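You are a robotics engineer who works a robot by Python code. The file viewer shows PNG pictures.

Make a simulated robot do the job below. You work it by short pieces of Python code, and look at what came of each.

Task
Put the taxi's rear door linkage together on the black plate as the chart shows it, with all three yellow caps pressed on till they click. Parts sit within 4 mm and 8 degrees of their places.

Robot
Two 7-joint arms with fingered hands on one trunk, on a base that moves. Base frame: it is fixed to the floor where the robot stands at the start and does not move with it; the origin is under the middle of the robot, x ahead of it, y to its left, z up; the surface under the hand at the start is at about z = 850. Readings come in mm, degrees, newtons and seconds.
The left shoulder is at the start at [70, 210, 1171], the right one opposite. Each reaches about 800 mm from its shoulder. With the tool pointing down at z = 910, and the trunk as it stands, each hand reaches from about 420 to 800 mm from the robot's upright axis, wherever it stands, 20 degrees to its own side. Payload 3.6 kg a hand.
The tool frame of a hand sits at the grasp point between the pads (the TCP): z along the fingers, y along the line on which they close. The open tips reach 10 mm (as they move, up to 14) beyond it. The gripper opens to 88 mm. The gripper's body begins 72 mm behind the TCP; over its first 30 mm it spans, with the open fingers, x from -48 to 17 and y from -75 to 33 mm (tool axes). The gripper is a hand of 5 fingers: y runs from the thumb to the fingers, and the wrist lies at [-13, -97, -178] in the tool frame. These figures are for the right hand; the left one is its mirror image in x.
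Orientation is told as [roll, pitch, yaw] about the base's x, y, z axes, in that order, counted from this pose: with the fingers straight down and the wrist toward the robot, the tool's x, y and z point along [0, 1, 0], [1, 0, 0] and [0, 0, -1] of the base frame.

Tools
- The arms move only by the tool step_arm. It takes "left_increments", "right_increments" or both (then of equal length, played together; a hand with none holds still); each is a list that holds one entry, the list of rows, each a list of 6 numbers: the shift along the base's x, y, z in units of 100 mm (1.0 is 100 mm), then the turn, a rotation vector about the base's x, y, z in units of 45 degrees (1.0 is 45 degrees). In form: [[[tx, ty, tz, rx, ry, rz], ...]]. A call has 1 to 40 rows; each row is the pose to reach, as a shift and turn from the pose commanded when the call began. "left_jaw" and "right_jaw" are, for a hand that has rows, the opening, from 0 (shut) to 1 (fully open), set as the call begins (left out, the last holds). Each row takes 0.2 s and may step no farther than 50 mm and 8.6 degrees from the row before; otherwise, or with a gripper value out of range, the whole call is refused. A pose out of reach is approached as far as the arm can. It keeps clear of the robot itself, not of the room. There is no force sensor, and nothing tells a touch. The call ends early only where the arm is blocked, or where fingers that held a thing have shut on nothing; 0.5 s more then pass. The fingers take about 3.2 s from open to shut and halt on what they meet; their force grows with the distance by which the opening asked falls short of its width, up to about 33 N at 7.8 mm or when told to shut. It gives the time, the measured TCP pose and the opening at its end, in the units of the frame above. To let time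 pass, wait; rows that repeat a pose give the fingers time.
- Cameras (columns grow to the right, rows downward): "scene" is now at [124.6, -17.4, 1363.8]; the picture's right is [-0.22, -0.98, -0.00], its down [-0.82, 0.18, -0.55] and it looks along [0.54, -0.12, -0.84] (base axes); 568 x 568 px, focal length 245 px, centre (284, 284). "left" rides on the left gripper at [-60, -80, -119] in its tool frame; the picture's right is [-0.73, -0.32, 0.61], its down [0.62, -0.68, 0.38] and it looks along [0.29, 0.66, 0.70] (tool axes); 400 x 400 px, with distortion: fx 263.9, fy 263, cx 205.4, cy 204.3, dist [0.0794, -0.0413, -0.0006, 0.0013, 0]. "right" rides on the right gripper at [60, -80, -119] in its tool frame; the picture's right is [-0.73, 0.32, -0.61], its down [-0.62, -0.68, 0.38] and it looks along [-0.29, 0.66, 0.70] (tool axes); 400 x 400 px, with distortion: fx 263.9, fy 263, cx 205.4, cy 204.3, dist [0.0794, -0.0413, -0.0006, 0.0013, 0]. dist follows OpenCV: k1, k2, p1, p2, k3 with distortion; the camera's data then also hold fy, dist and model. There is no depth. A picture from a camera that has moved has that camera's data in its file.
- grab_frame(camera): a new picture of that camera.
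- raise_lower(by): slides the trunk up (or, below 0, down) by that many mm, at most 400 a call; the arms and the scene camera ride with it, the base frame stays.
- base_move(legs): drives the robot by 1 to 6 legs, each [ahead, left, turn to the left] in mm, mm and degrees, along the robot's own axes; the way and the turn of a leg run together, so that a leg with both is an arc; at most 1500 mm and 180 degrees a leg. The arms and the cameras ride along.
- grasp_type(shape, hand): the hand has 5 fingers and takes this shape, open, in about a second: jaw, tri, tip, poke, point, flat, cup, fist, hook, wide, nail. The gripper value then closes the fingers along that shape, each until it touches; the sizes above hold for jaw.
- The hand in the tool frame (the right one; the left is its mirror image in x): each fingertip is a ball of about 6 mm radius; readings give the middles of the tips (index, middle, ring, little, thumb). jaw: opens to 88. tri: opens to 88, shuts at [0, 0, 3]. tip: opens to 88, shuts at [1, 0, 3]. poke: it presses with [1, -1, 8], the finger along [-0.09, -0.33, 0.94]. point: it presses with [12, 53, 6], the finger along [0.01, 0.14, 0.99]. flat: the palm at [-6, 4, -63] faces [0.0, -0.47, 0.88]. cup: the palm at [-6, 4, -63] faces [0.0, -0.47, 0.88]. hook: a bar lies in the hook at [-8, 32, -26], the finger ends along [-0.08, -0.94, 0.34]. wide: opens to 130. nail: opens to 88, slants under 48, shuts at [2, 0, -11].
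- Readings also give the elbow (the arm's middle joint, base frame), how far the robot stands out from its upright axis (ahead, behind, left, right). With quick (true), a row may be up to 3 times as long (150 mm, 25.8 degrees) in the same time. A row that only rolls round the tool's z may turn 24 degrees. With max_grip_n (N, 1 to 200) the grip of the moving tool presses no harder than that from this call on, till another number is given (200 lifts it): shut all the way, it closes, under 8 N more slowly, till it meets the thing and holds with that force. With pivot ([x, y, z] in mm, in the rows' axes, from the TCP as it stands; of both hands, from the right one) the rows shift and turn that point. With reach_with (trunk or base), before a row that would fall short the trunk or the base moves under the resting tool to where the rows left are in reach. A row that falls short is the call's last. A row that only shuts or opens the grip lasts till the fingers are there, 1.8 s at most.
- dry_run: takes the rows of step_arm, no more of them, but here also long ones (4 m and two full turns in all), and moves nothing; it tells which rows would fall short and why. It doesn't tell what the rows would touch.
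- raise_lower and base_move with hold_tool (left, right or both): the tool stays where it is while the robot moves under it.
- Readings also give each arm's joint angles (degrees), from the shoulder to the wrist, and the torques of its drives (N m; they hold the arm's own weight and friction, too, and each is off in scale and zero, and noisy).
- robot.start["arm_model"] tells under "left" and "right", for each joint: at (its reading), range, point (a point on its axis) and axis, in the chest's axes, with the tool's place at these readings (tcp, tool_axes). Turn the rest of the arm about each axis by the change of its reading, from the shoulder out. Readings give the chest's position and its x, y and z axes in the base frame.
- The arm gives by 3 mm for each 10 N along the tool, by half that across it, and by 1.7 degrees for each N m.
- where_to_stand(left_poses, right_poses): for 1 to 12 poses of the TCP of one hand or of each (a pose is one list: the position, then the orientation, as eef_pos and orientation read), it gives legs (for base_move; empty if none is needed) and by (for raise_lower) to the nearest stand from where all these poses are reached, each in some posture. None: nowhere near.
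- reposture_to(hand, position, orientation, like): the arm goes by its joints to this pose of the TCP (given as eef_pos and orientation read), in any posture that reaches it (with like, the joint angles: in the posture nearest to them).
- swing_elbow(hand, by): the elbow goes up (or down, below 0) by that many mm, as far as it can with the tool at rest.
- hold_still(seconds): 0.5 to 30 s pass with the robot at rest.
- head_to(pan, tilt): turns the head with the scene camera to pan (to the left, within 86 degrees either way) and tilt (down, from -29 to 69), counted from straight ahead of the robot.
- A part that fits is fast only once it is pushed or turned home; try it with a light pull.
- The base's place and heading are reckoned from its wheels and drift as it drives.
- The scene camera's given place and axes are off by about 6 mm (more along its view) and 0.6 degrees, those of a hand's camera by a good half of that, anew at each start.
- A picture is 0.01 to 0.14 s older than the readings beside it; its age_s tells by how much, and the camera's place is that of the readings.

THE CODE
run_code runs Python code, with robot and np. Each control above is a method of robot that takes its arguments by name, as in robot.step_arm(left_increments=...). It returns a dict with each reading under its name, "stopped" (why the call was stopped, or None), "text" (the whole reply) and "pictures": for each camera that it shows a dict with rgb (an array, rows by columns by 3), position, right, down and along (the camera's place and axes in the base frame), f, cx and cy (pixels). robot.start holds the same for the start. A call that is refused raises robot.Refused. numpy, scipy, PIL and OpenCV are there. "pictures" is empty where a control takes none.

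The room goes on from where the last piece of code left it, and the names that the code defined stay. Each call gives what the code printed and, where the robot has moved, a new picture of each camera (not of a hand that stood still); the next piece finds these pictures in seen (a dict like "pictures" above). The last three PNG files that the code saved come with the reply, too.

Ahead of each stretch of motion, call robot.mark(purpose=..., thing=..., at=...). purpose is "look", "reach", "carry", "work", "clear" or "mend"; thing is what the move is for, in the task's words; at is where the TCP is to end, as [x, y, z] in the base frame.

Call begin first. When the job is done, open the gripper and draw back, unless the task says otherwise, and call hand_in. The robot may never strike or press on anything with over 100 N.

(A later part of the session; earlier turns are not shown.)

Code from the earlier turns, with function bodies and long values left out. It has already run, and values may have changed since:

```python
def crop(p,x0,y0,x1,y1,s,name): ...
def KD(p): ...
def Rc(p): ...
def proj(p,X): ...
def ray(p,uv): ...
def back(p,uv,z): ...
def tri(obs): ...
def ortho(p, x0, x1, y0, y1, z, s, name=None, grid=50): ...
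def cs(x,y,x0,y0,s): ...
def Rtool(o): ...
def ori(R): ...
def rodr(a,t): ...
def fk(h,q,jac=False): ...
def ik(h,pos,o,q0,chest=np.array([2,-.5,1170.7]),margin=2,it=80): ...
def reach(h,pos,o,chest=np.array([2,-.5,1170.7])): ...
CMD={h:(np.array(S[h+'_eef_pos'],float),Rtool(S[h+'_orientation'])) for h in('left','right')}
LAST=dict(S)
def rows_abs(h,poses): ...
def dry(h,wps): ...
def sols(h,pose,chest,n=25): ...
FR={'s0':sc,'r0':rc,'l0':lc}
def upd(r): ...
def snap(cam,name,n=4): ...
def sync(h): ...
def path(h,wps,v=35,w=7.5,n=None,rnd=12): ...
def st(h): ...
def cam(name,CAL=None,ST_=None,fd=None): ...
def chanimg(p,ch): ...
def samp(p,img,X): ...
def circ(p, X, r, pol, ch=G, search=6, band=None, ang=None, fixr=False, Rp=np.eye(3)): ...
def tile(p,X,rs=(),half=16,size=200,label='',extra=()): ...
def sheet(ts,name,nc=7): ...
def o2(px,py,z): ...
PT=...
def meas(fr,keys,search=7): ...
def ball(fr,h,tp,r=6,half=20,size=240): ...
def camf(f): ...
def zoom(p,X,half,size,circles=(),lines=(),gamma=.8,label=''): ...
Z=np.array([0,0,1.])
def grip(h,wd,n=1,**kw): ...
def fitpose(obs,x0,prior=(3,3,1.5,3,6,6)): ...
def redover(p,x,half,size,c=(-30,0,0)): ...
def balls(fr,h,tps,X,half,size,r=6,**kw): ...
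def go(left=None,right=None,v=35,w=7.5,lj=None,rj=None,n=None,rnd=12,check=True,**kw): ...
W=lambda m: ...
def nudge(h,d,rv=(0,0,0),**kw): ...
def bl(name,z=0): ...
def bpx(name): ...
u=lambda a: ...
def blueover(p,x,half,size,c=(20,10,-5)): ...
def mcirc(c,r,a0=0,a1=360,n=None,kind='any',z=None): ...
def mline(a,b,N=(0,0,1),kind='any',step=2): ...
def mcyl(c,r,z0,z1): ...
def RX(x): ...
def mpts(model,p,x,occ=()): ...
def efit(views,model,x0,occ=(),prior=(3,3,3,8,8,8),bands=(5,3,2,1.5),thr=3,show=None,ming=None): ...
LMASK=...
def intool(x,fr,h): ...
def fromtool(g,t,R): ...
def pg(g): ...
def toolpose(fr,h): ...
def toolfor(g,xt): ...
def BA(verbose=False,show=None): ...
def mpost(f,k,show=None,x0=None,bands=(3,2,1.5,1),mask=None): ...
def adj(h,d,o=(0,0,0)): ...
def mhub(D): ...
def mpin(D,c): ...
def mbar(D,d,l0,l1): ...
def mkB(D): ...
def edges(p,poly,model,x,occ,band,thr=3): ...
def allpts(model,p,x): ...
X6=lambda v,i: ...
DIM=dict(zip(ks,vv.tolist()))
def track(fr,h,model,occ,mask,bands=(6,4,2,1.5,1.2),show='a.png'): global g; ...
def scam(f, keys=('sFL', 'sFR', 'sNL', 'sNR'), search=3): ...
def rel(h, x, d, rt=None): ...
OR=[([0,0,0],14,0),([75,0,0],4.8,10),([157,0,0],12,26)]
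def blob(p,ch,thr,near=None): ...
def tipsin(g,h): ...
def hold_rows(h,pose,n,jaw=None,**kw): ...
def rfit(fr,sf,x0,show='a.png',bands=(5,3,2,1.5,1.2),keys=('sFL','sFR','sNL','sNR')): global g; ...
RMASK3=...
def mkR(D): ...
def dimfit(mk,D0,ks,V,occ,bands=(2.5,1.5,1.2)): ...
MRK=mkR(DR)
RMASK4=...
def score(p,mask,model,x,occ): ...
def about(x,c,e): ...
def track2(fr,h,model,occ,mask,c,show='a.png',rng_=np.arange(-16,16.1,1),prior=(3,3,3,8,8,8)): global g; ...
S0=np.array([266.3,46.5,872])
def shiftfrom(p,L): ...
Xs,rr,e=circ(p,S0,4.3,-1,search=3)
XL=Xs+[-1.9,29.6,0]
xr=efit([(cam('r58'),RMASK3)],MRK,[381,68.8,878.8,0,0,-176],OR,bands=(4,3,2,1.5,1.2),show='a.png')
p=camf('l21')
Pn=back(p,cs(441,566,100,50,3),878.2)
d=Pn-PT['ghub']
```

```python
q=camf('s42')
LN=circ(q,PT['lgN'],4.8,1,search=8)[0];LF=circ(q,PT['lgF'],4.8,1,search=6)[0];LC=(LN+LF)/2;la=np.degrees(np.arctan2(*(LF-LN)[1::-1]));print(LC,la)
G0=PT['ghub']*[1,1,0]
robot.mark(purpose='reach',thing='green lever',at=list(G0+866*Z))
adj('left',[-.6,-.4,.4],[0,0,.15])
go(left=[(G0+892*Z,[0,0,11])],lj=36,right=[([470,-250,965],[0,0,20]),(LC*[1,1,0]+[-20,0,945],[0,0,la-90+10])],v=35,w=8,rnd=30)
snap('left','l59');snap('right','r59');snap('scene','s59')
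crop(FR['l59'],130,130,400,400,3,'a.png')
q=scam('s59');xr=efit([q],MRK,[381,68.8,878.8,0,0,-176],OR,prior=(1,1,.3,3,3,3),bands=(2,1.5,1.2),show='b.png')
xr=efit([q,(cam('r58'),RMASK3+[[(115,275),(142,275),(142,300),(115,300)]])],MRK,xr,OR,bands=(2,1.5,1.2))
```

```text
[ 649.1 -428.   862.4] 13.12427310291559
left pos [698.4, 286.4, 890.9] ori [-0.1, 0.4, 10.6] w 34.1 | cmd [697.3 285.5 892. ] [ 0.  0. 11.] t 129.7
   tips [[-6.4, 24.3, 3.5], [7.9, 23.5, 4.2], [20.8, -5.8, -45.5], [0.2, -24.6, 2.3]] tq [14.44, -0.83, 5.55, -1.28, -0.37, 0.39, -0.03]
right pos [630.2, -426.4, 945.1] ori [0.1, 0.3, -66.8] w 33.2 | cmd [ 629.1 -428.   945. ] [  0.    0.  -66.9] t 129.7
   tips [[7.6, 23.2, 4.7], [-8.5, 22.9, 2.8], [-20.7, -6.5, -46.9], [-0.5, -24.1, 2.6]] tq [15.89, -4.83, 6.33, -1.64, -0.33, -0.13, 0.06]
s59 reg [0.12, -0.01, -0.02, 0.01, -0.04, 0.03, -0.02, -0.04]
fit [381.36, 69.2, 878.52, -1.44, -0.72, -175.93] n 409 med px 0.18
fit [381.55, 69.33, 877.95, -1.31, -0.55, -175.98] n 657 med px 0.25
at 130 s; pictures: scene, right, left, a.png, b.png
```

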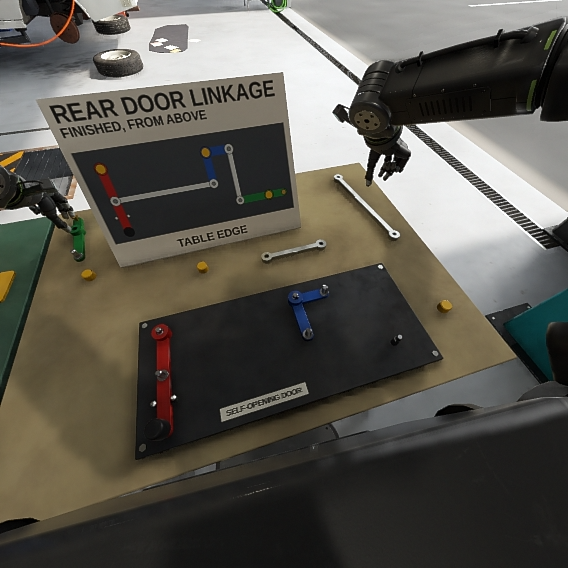

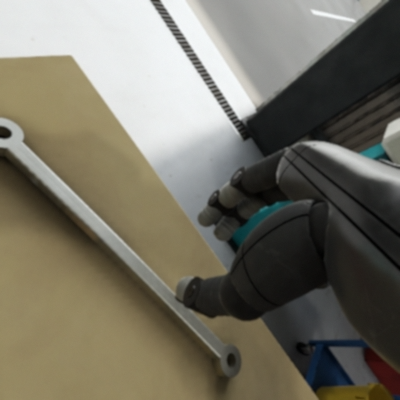

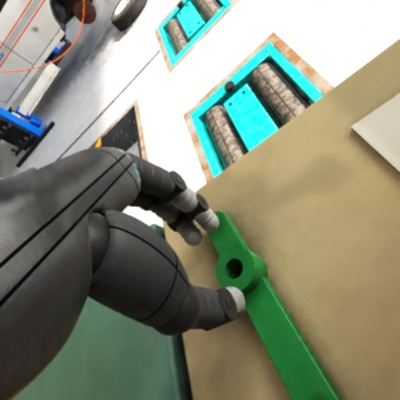

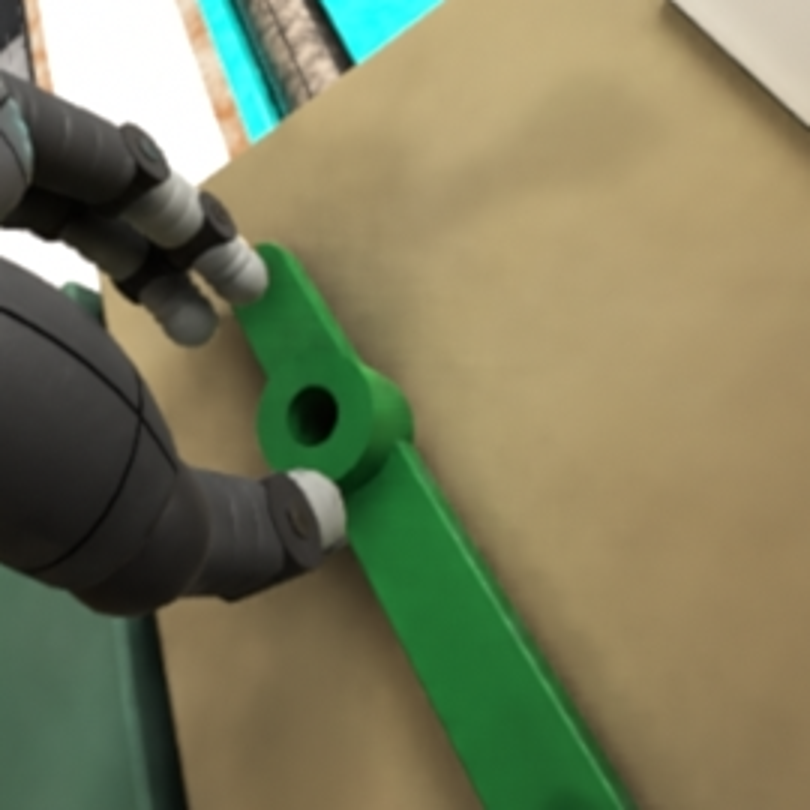

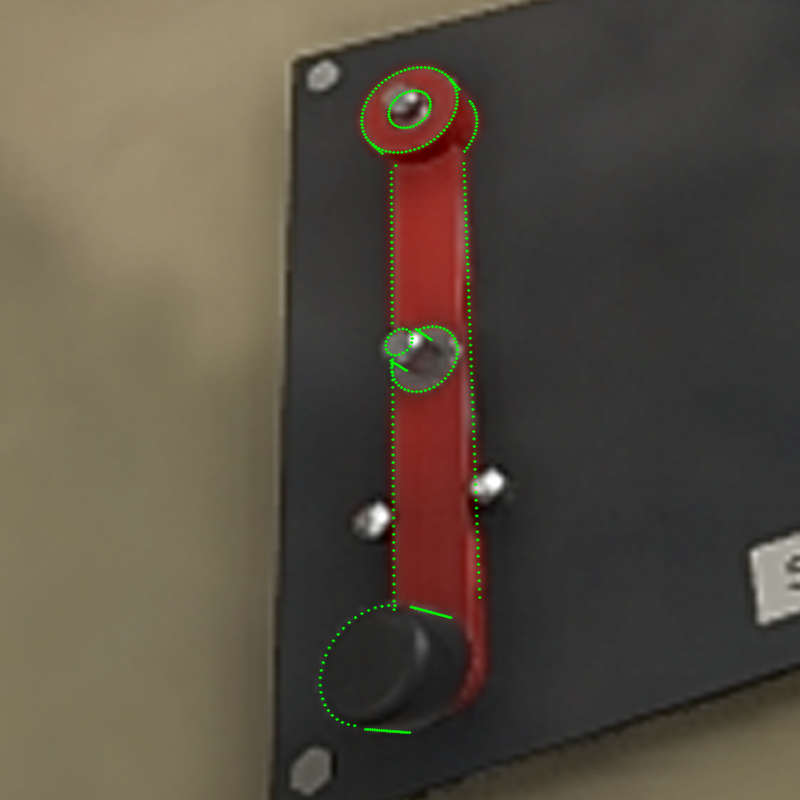

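```python
def mkG(D): return mhub(D)+[mcirc([0,0,-D['hh']],D['hr'],45,135,n=18,kind='front'),mcirc([0,0,-D['hh']],D['hr'],225,315,n=18,kind='front')]+mpin(D,[D['L1'],0,0])+mbar(D,[1,0,0],14.1,78)+mbar(dict(D,bw=D['tw']),[-1,0,0],14.1,36)
OG=[([0,0,0],14,0),([85,0,0],4.8,10)]
LMASK2=[[(0,140),(140,145),(185,168),(223,215),(218,235),(198,248),(175,245),(195,282),(240,284),(250,310),(238,326),(175,338),(100,310),(60,385),(0,400)]]
DG=dimfit(mkG,dict(DIM,bw=9.,tw=9.,L1=85.5),['bw','tw','L1','bt'],[('l59',LMASK2,[697.3,285.5,868.2,-166.2]),('l21',LMASK,[697.3,285.5,868.2,-166.2]),('s42',None,[697.3,285.5,868.2,-166.2]),('s0',None,[697.3,285.5,868.2,-166.2])],OG,bands=(4,2.5,1.5,1.2))
MG=mkG(DG)
xg=efit([(cam('l59'),LMASK2)],MG,[697.3,285.5,868.2,0,0,-166.2],OG,bands=(3,2,1.5,1.2),show='a.png');g=intool(xg,'l59','left');pg(g);tipsin(g,'left');print(toolpose('l59','left')[0])
crop(FR['r59'],0,100,280,400,3,'b.png')
```

```text
{'bw': 9.42, 'tw': 9.54, 'L1': 85.23, 'bt': 9.2} 0.18799093542887502
[[ 699.2  286.   868.2 -167.7]
 [ 697.4  285.4  868.1 -166.4]
 [ 696.6  285.1  868.2 -166.7]
 [ 696.6  285.6  868.2 -166.3]]
fit [698.6, 285.3, 869.58, 1.32, -0.47, -166.31] n 183 med px 0.12
in tool [-0.58, 0.04, 22.84] [1.21, -0.17, -176.92]
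tips in part [[-23.9, 7.5, 19.3], [-23.8, -6.8, 18.9], [24.6, -1.7, 20.5]]
[698.6 285.9 892.4]
at 130 s; pictures: a.png, b.png
```

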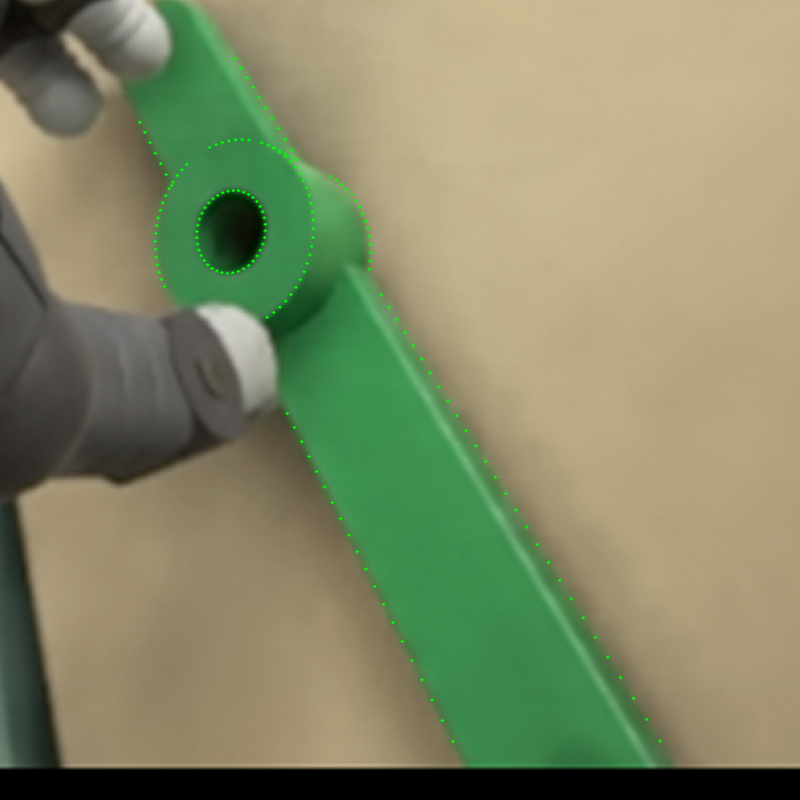

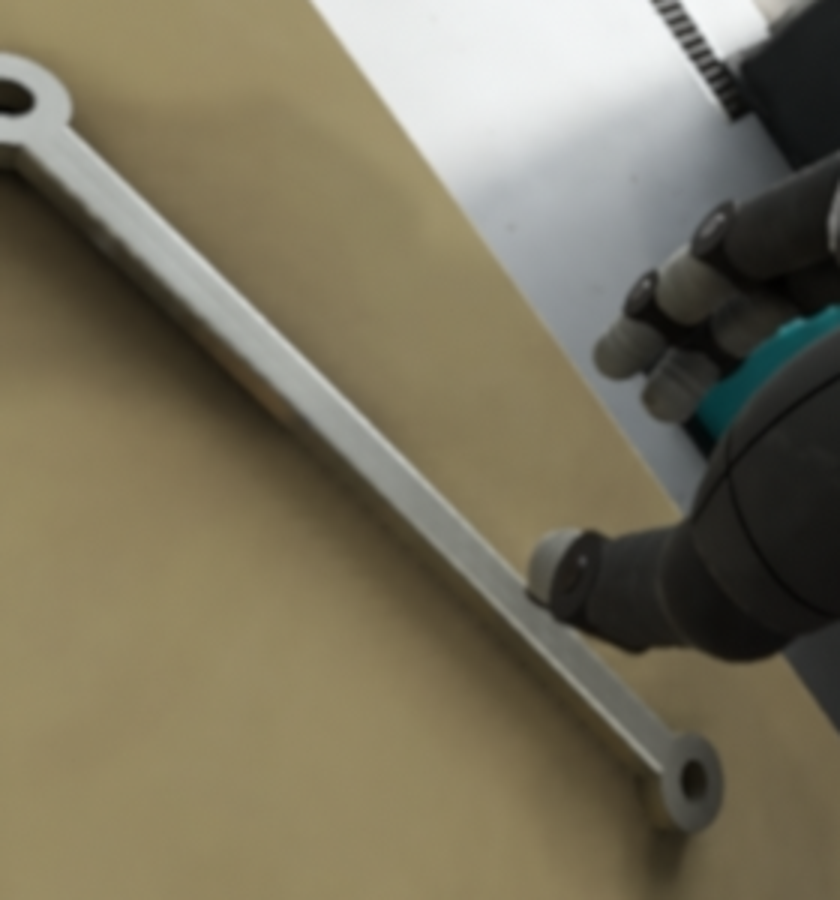

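```python
c=CMD['left'][0]
go(left=[(np.r_[c[:2]+[.7,-.7],867.0],[0,-2.3,13.5])],v=10,lj=31)
snap('left','l60')
xg=efit([(cam('l60'),LMASK2)],MG,[698,285.5,868.6,0,0,-166.3],OG,prior=(3,3,.5,.3,.3,3),bands=(3,2,1.5,1.2),show='a.png');g=intool(xg,'l60','left');pg(g);tipsin(g,'left');print(toolpose('l60','left')[0])
```

```text
left pos [697.3, 285.5, 868.6] ori [0.1, -2.1, 13.1] w 29.4 | cmd [698.  284.8 867. ] [-0.  -2.3 13.5] t 130.9
   tips [[-7.3, 21.5, 3.3], [7.7, 20.2, 4.1], [20.8, -5.8, -45.5], [-0.4, -21.9, 2.9]] tq [11.52, -1.04, 4.41, -1.12, -0.12, 0.22, -0.06]
fit [697.48, 284.68, 867.52, 0.49, 0.04, -166.14] n 158 med px 0.15
in tool [0.35, -0.62, 0.23] [0.57, -2.13, -179.33]
tips in part [[-22.1, 7.9, -2.3], [-21.0, -7.1, -3.0], [21.2, 0.5, -3.5]]
[698.2 284.5 867.8]
at 131 s; pictures: scene, left, a.png
```

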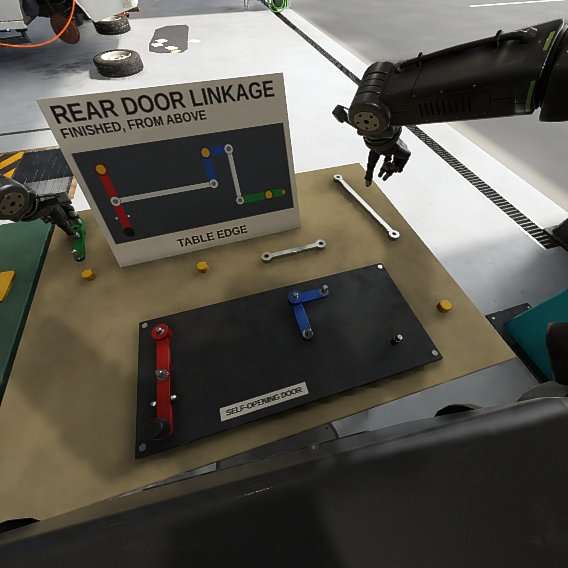

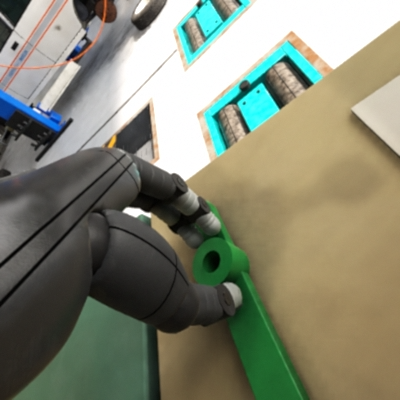

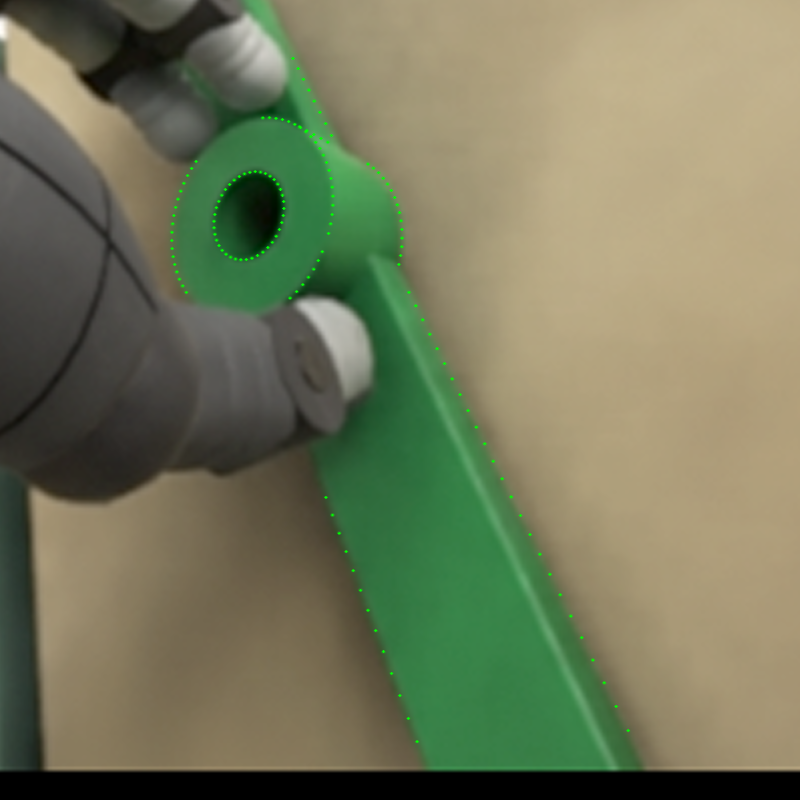

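```python
c,Rl=CMD['left']
hold_rows('left',(c+[-.3,0,.9],Rtool([0,-1.3,13.5])),7,0,max_grip_n=7)
LMASK3=[[(0,140),(140,145),(185,168),(226,220),(222,240),(200,250),(185,250),(200,272),(236,272),(244,300),(232,318),(175,335),(100,310),(60,385),(0,400)]]
xg=track('l61','left',MG,OG,LMASK3,bands=(3,2,1.5,1.2),show='b.png');tipsin(g,'left');xg61=xg.copy()
robot.mark(purpose='carry',thing='green lever',at=list(PT['gpost']*[1,1,0]+878*Z))
nudge('left',[0,0,14],n=5)
xg=track2('l62','left',MG,OG,LMASK3,[0,0,-3],rng_=np.arange(-4,14.1,1))
```

```text
left pos [697.4, 285.3, 868.1] ori [-0.2, -1.1, 13.3] w 18.2 | cmd [697.7 284.8 867.9] [ 0.  -1.3 13.5] t 132.7
   tips [[-7.4, 14.4, 3.4], [7.1, 14.8, 3.4], [21.5, -6.1, -53.1], [0.0, -18.7, 2.9]] tq [13.12, -0.4, 4.78, -0.95, -0.24, 0.21, 0.03]
fit [697.46, 286.16, 868.17, 0.64, -0.1, -166.07] n 130 med px 0.11
in tool [0.85, -0.32, 0.24] [0.62, -1.14, -179.5]
tips in part [[-14.7, 8.3, -3.0], [-15.2, -6.1, -2.8], [18.3, 0.7, -3.0]]
left pos [698.8, 286.3, 881.2] ori [-0.2, -1.2, 13.3] w 16.5 | cmd [697.7 284.8 881.9] [ 0.  -1.3 13.5] t 134.3
   tips [[-6.7, 13.8, 4.0], [7.9, 15.1, 4.2], [21.0, -3.4, -53.7], [0.3, -18.3, 3.2]] tq [15.78, -1.0, 6.83, -1.57, -0.33, 0.35, 0.0]
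fit [696.76, 287.71, 880.89, 4.68, 3.8, -169.56] n 126 med px 0.12
in tool [1.58, -1.3, 0.55] [4.68, 2.61, 177.0]
tips in part [[-15.3, 7.1, -4.7], [-15.9, -7.5, -3.8], [17.0, 2.0, -2.0]]
at 134 s; pictures: scene, left, b.png, a.png
```

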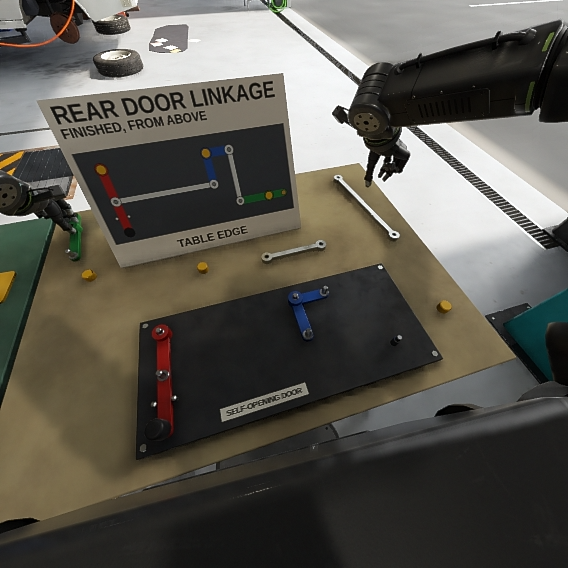

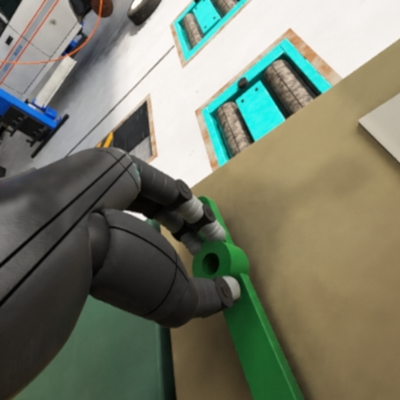

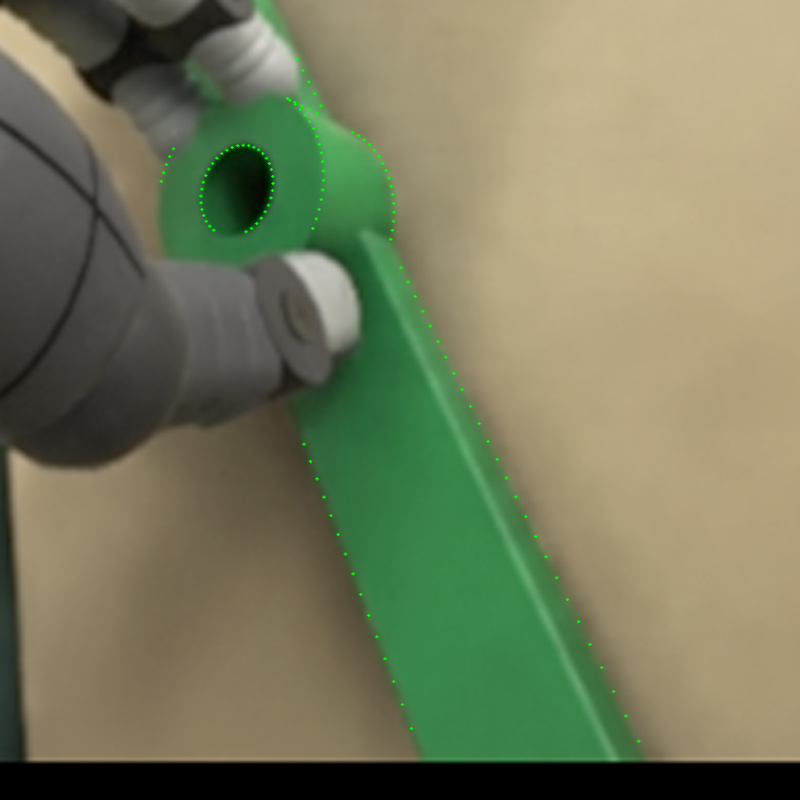

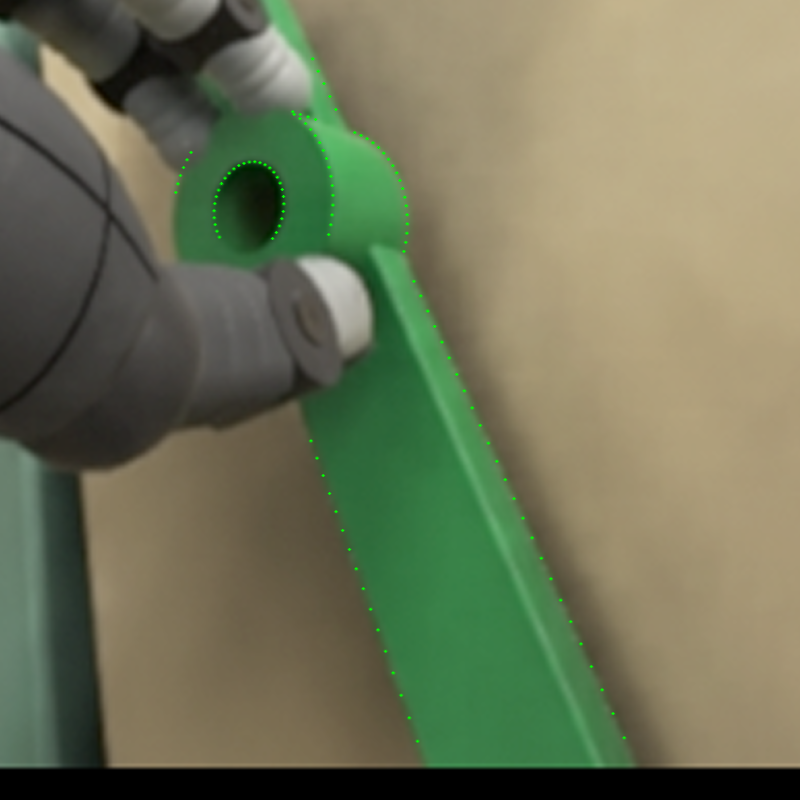

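```python
go(left=[([560,292,879],[3,1.5,12]),([465,280,879],[3,1.5,-8])],v=18,w=4,rnd=15)
xg=track2('l63','left',MG,OG,LMASK3,[0,0,-3],rng_=np.arange(-4,10.1,1))
```

```text
left pos [464.6, 282.1, 876.3] ori [3.2, 1.7, -8.0] w 16.5 | cmd [465. 280. 879.] [ 3.   1.5 -8. ] t 137.7
   tips [[-7.3, 12.5, 3.5], [7.2, 15.5, 3.4], [20.7, -4.5, -55.0], [0.3, -18.3, 3.2]] tq [5.75, -1.93, 6.5, 0.36, -0.27, 0.45, -0.07]
fit [465.56, 282.16, 876.79, -0.13, 0.8, 168.41] n 127 med px 0.13
in tool [1.46, -1.27, 0.7] [2.99, 2.83, 176.53]
tips in part [[-14.1, 7.7, -3.9], [-16.2, -6.9, -3.1], [17.0, 2.1, -1.8]]
at 138 s; pictures: scene, left, a.png
```

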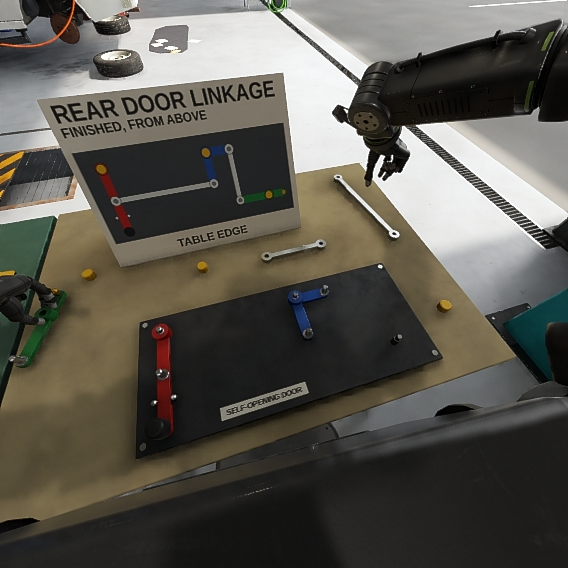

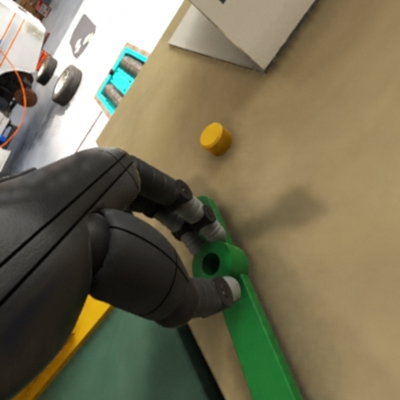

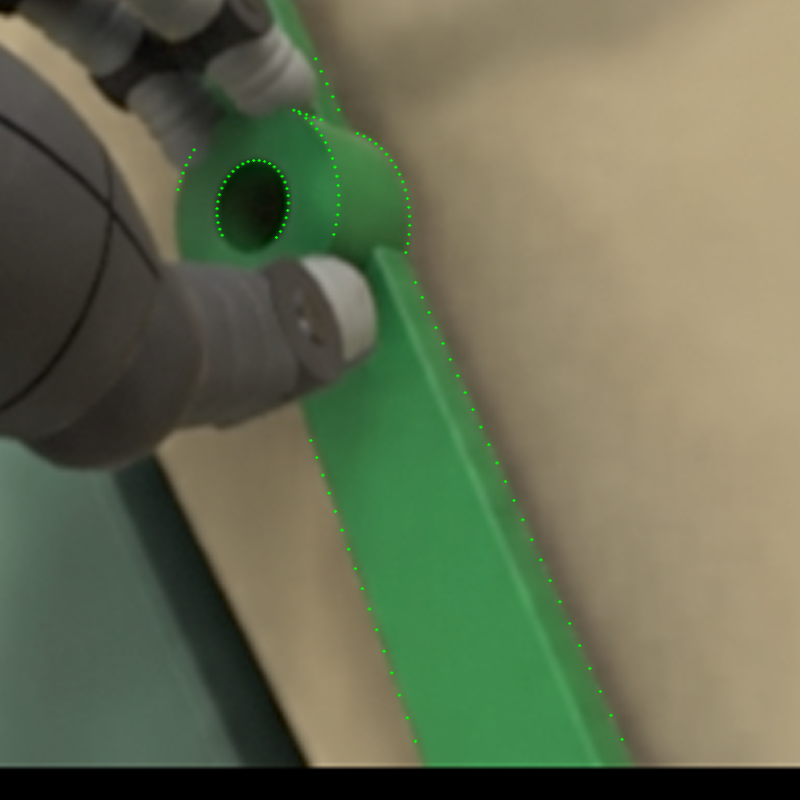

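```python
adj('left',[0,1,-1.2])
GB=[.6,0]
def gp(x,y,z,h): return toolfor(g,np.r_[x,y,z,GB,h])
go(left=[gp(462,190,880,125),gp(462,90,885,96),gp(455,-75,888,94),gp(320,-88,888,94),gp(283,-130,888,94)],v=20,w=5,rnd=18)
xg=track2('l64','left',MG,OG,LMASK3,[0,0,-3],rng_=np.arange(-4,10.1,1))
print(LAST['left_joint angles'])
```

```text
left pos [284.8, -134.2, 889.8] ori [2.4, 2.7, -82.3] w 16.8 | cmd [ 281.7 -131.5  888.6] [  2.6   2.7 -82.4] t 145.2
   tips [[-7.9, 12.5, 3.4], [7.2, 15.5, 3.4], [20.7, -4.5, -55.0], [-0.8, -18.5, 3.3]] tq [10.65, 0.18, 5.53, 0.16, -0.31, 0.43, -0.02]
fit [285.18, -131.12, 889.34, 1.25, 0.98, 94.23] n 119 med px 0.08
in tool [1.02, -1.75, 0.05] [3.43, 3.85, 176.74]
tips in part [[-14.5, 7.8, -4.8], [-16.6, -7.4, -4.0], [16.8, 2.6, -2.3]]
[98.2, 22.2, -105.1, 144.3, 56.1, -53.9, 50.9]
at 145 s; pictures: scene, left, a.png
```

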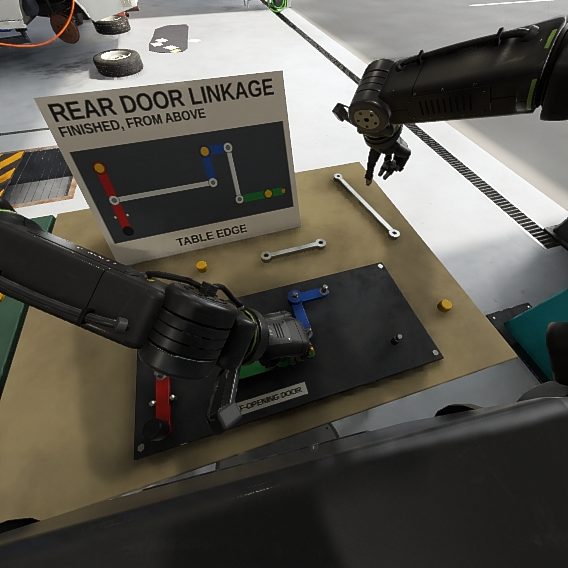

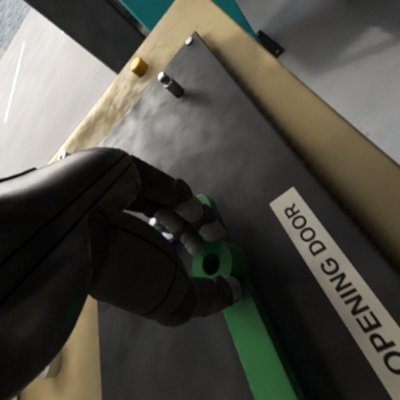

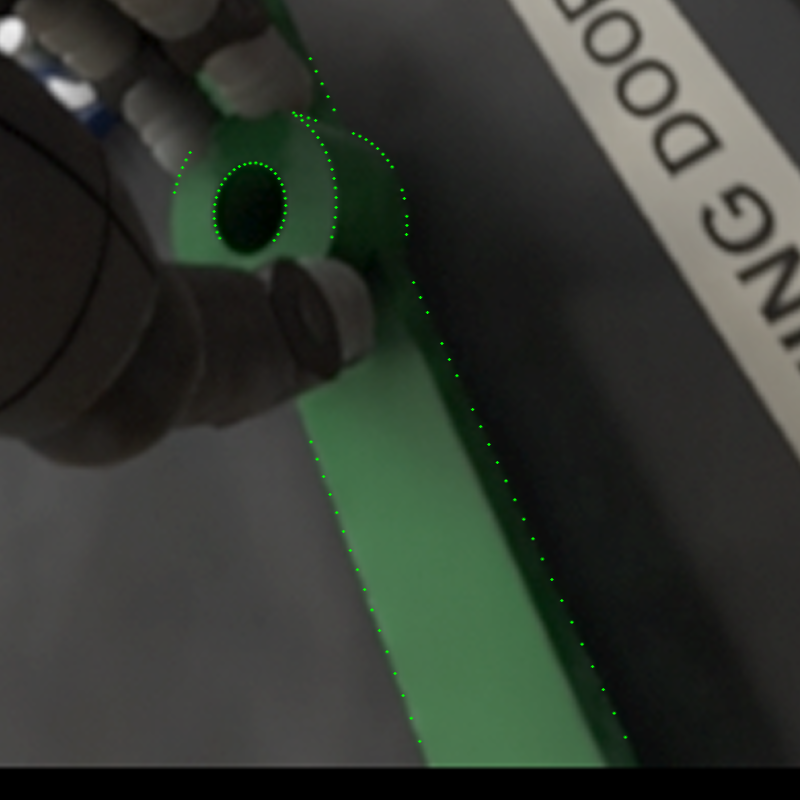

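```python
GP=PT['gpost']
go(left=[gp(289,-215,911,94),gp(GP[0]+20,GP[1]+8,911,94)],v=20,w=5,rnd=10)
xg=track2('l65','left',MG,OG,LMASK3,[0,0,-3],rng_=np.arange(-3,5.1,1));snap('scene','s65')
X,im=mpost('l65','gpost',show='b.png',bands=(4,3,2,1.5,1));print(X-xg[:3])
crop(FR['s65'],320,280,440,390,8,'c.png')
```

```text
left pos [299.1, -328.6, 913.1] ori [2.9, 3.7, -82.4] w 17.5 | cmd [ 298.9 -328.5  910.9] [  3.    3.7 -82.5] t 148.9
   tips [[-7.9, 12.5, 3.4], [7.2, 15.5, 3.4], [20.7, -4.5, -55.0], [0.2, -18.0, 2.7]] tq [11.1, 0.35, 7.08, 0.19, -0.39, 0.44, 0.05]
fit [300.81, -327.78, 912.64, 0.92, -1.54, 93.29] n 126 med px 0.09
in tool [1.51, -1.02, 0.48] [3.63, 2.44, 175.84]
tips in part [[-14.0, 8.2, -4.0], [-15.9, -7.1, -3.2], [16.9, 2.4, -1.7]]
fit [279.21, -333.59, 887.73, 0.0, 0.0, 0.0] n 61 med px 0.25
[-21.6  -5.8 -24.9]
at 149 s; pictures: scene, left, a.png, b.png, c.png
```

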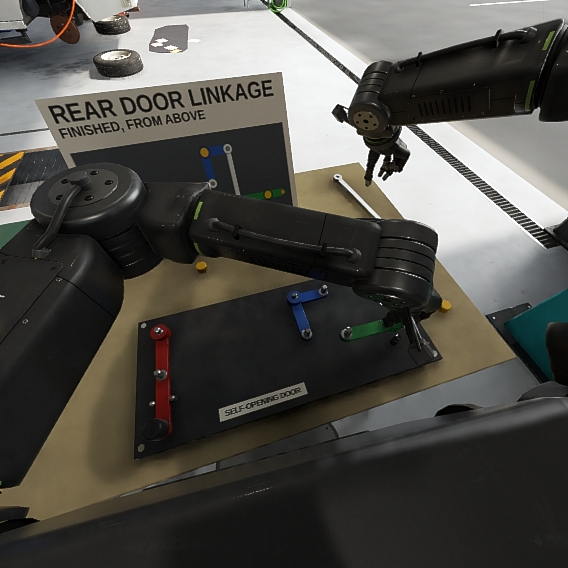

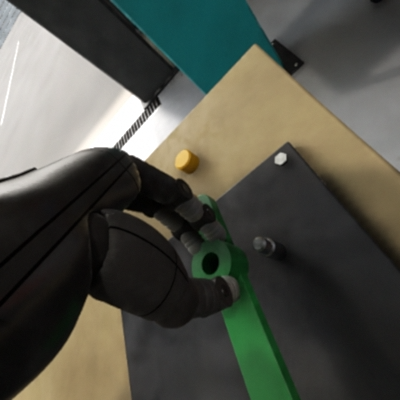

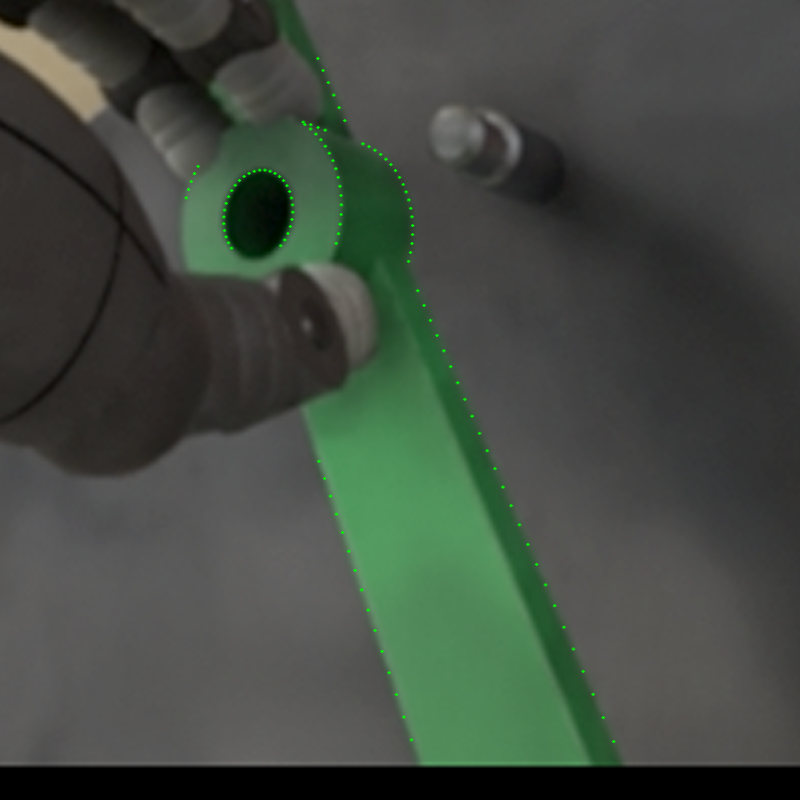

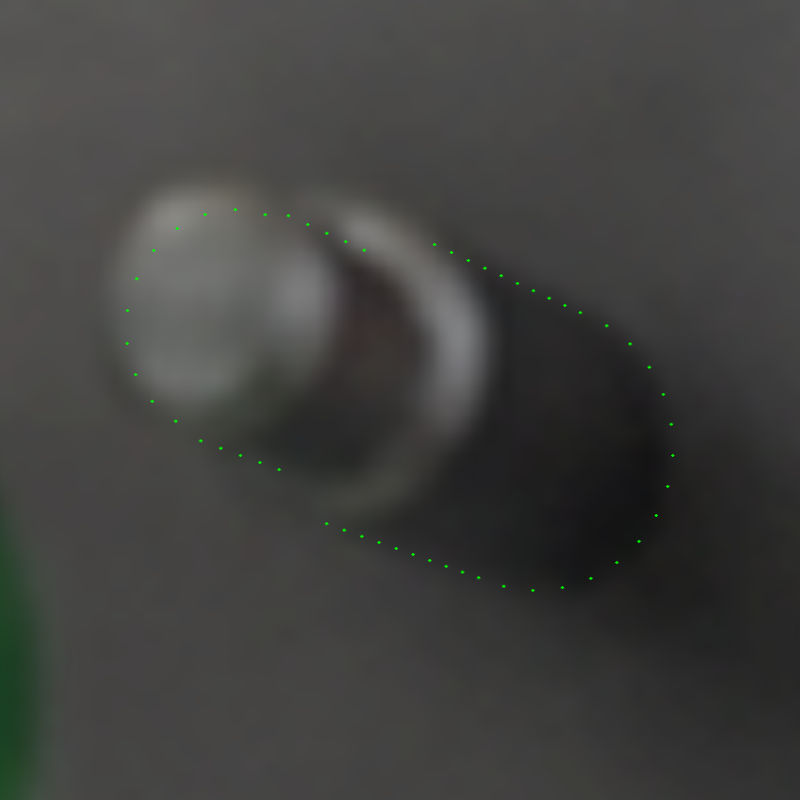

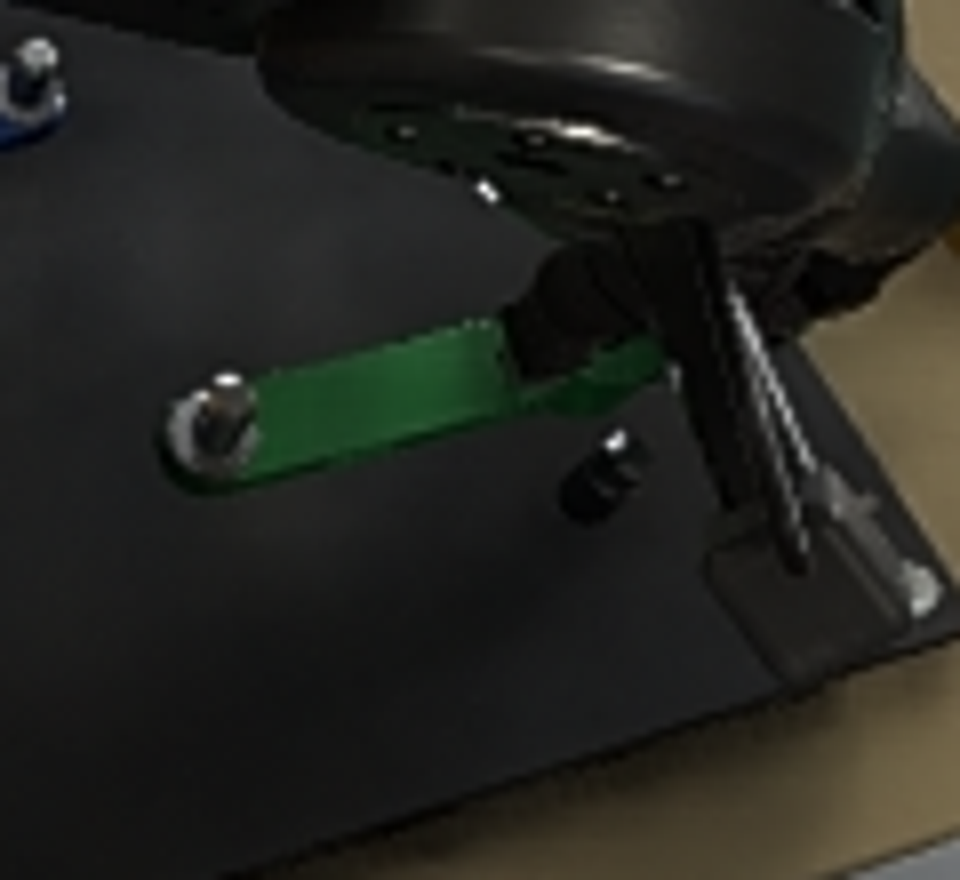

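```python
import inspect
robot.mark(purpose="carry",thing="green lever",at=[277.5,-334.8,878])
rt=[0.6,0,94.0]
go(left=[rel('left',xg,[-21.5,-6.3,-2],rt), rel('left',xg,[-21.5,-6.3,-15],rt)],v=10,rnd=1)
xg=track2('l66','left',MG,OG,LMASK3,[0,0,-3]);print(xg.round(2))
p=cam('l66');z1=zoom(p,xg[:3],70,600,[(PT['gpost'],3.5)],label='l66')
snap('scene','s66');z2=zoom(cam('s66'),np.array([285,-300,880.]),50,600,[],label='s66')
sheet([z1,z2],'b.png') if 'sheet' in globals() else None
```

```text
left pos [277.2, -334.6, 896.2] ori [3.1, 2.6, -81.9] w 17.6 | cmd [ 277.4 -334.8  895.9] [  3.3   2.1 -81.8] t 150.5
   tips [[-7.9, 12.5, 3.4], [7.2, 15.5, 3.4], [20.7, -4.5, -55.0], [0.2, -18.0, 2.7]] tq [10.22, -0.47, 7.21, 0.13, -0.47, 0.32, -0.06]
fit [278.88, -333.8, 894.47, 0.88, 0.21, 93.55] n 127 med px 0.09
in tool [1.36, -1.24, 0.23] [3.77, 2.98, 175.67]
tips in part [[-14.2, 7.9, -4.4], [-16.1, -7.3, -3.5], [16.7, 2.3, -1.8]]
[ 278.9 -333.8  894.5    0.9    0.2   93.5]
at 151 s; pictures: scene, left, a.png, b.png
```

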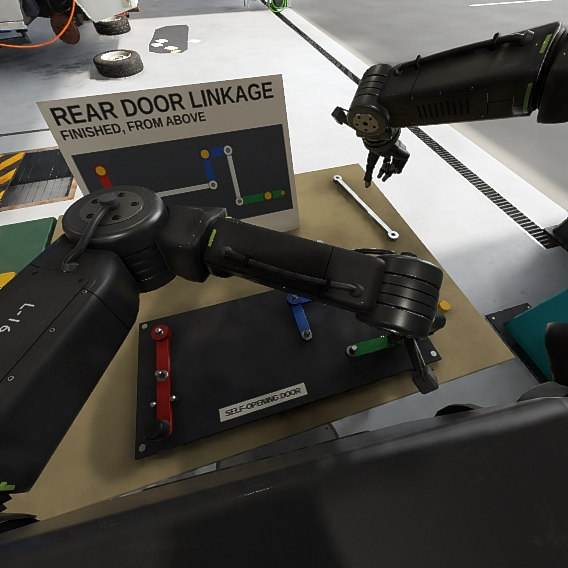

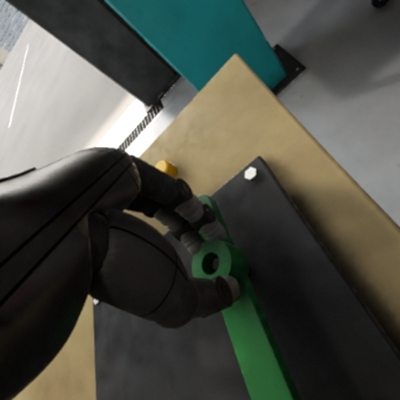

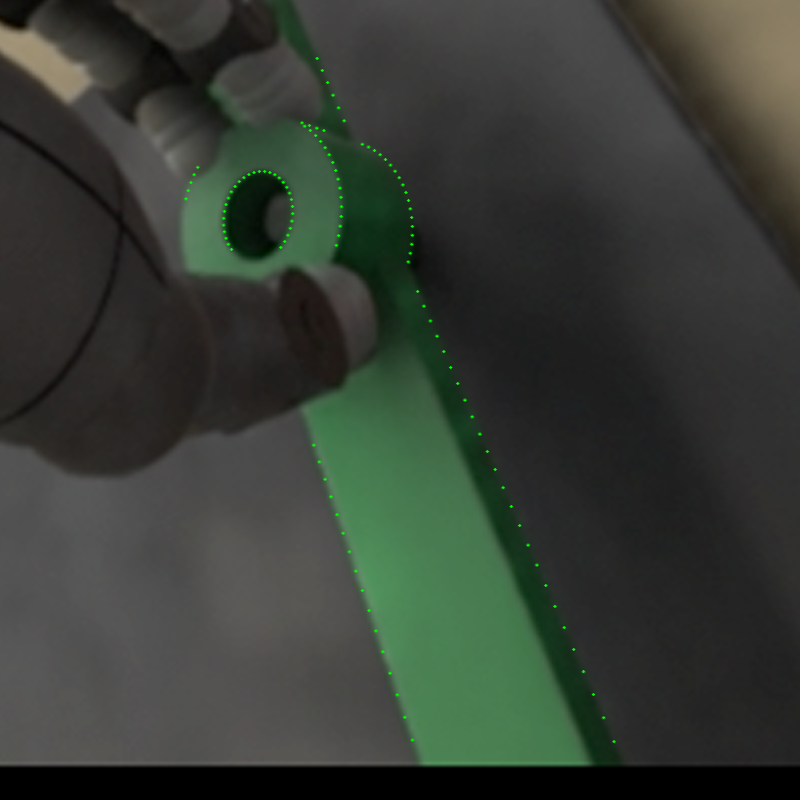

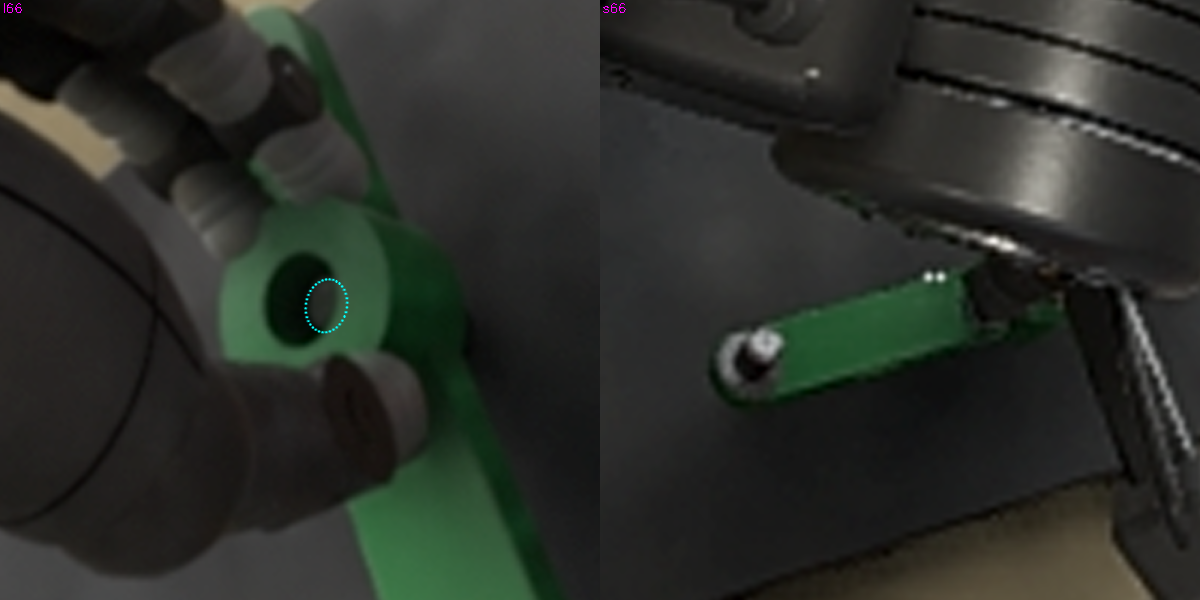

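```python
go(left=[rel('left',xg,[0.2,-0.3,-8])],v=4)
xg=track2('l67','left',MG,OG,LMASK3,[0,0,-3]);print(xg.round(2))
p=cam('l67');z1=zoom(p,xg[:3],70,600,[(PT['gpost'],3.5)],label='l67')
snap('scene','s67');z2=zoom(cam('s67'),np.array([285,-300,880.]),50,600,[],label='s67')
sheet([z1,z2],'b.png')
```

```text
left pos [278.1, -334.3, 887.9] ori [3.1, 2.6, -81.9] w 17.6 | cmd [ 277.6 -335.1  887.9] [  3.3   2.1 -81.8] t 151.9
   tips [[-8.2, 13.9, 2.7], [7.2, 15.5, 3.4], [20.7, -4.5, -55.0], [0.2, -18.0, 2.7]] tq [10.46, -0.35, 6.63, 0.73, -0.46, 0.34, 0.01]
fit [279.29, -333.49, 889.53, 1.01, -0.62, 94.5] n 127 med px 0.12
in tool [1.1, -1.45, -0.01] [4.01, 2.08, 176.43]
tips in part [[-15.8, 8.1, -3.9], [-16.4, -7.4, -3.5], [16.5, 1.8, -2.2]]
[ 279.3 -333.5  889.5    1.    -0.6   94.5]
at 152 s; pictures: scene, left, a.png, b.png
```

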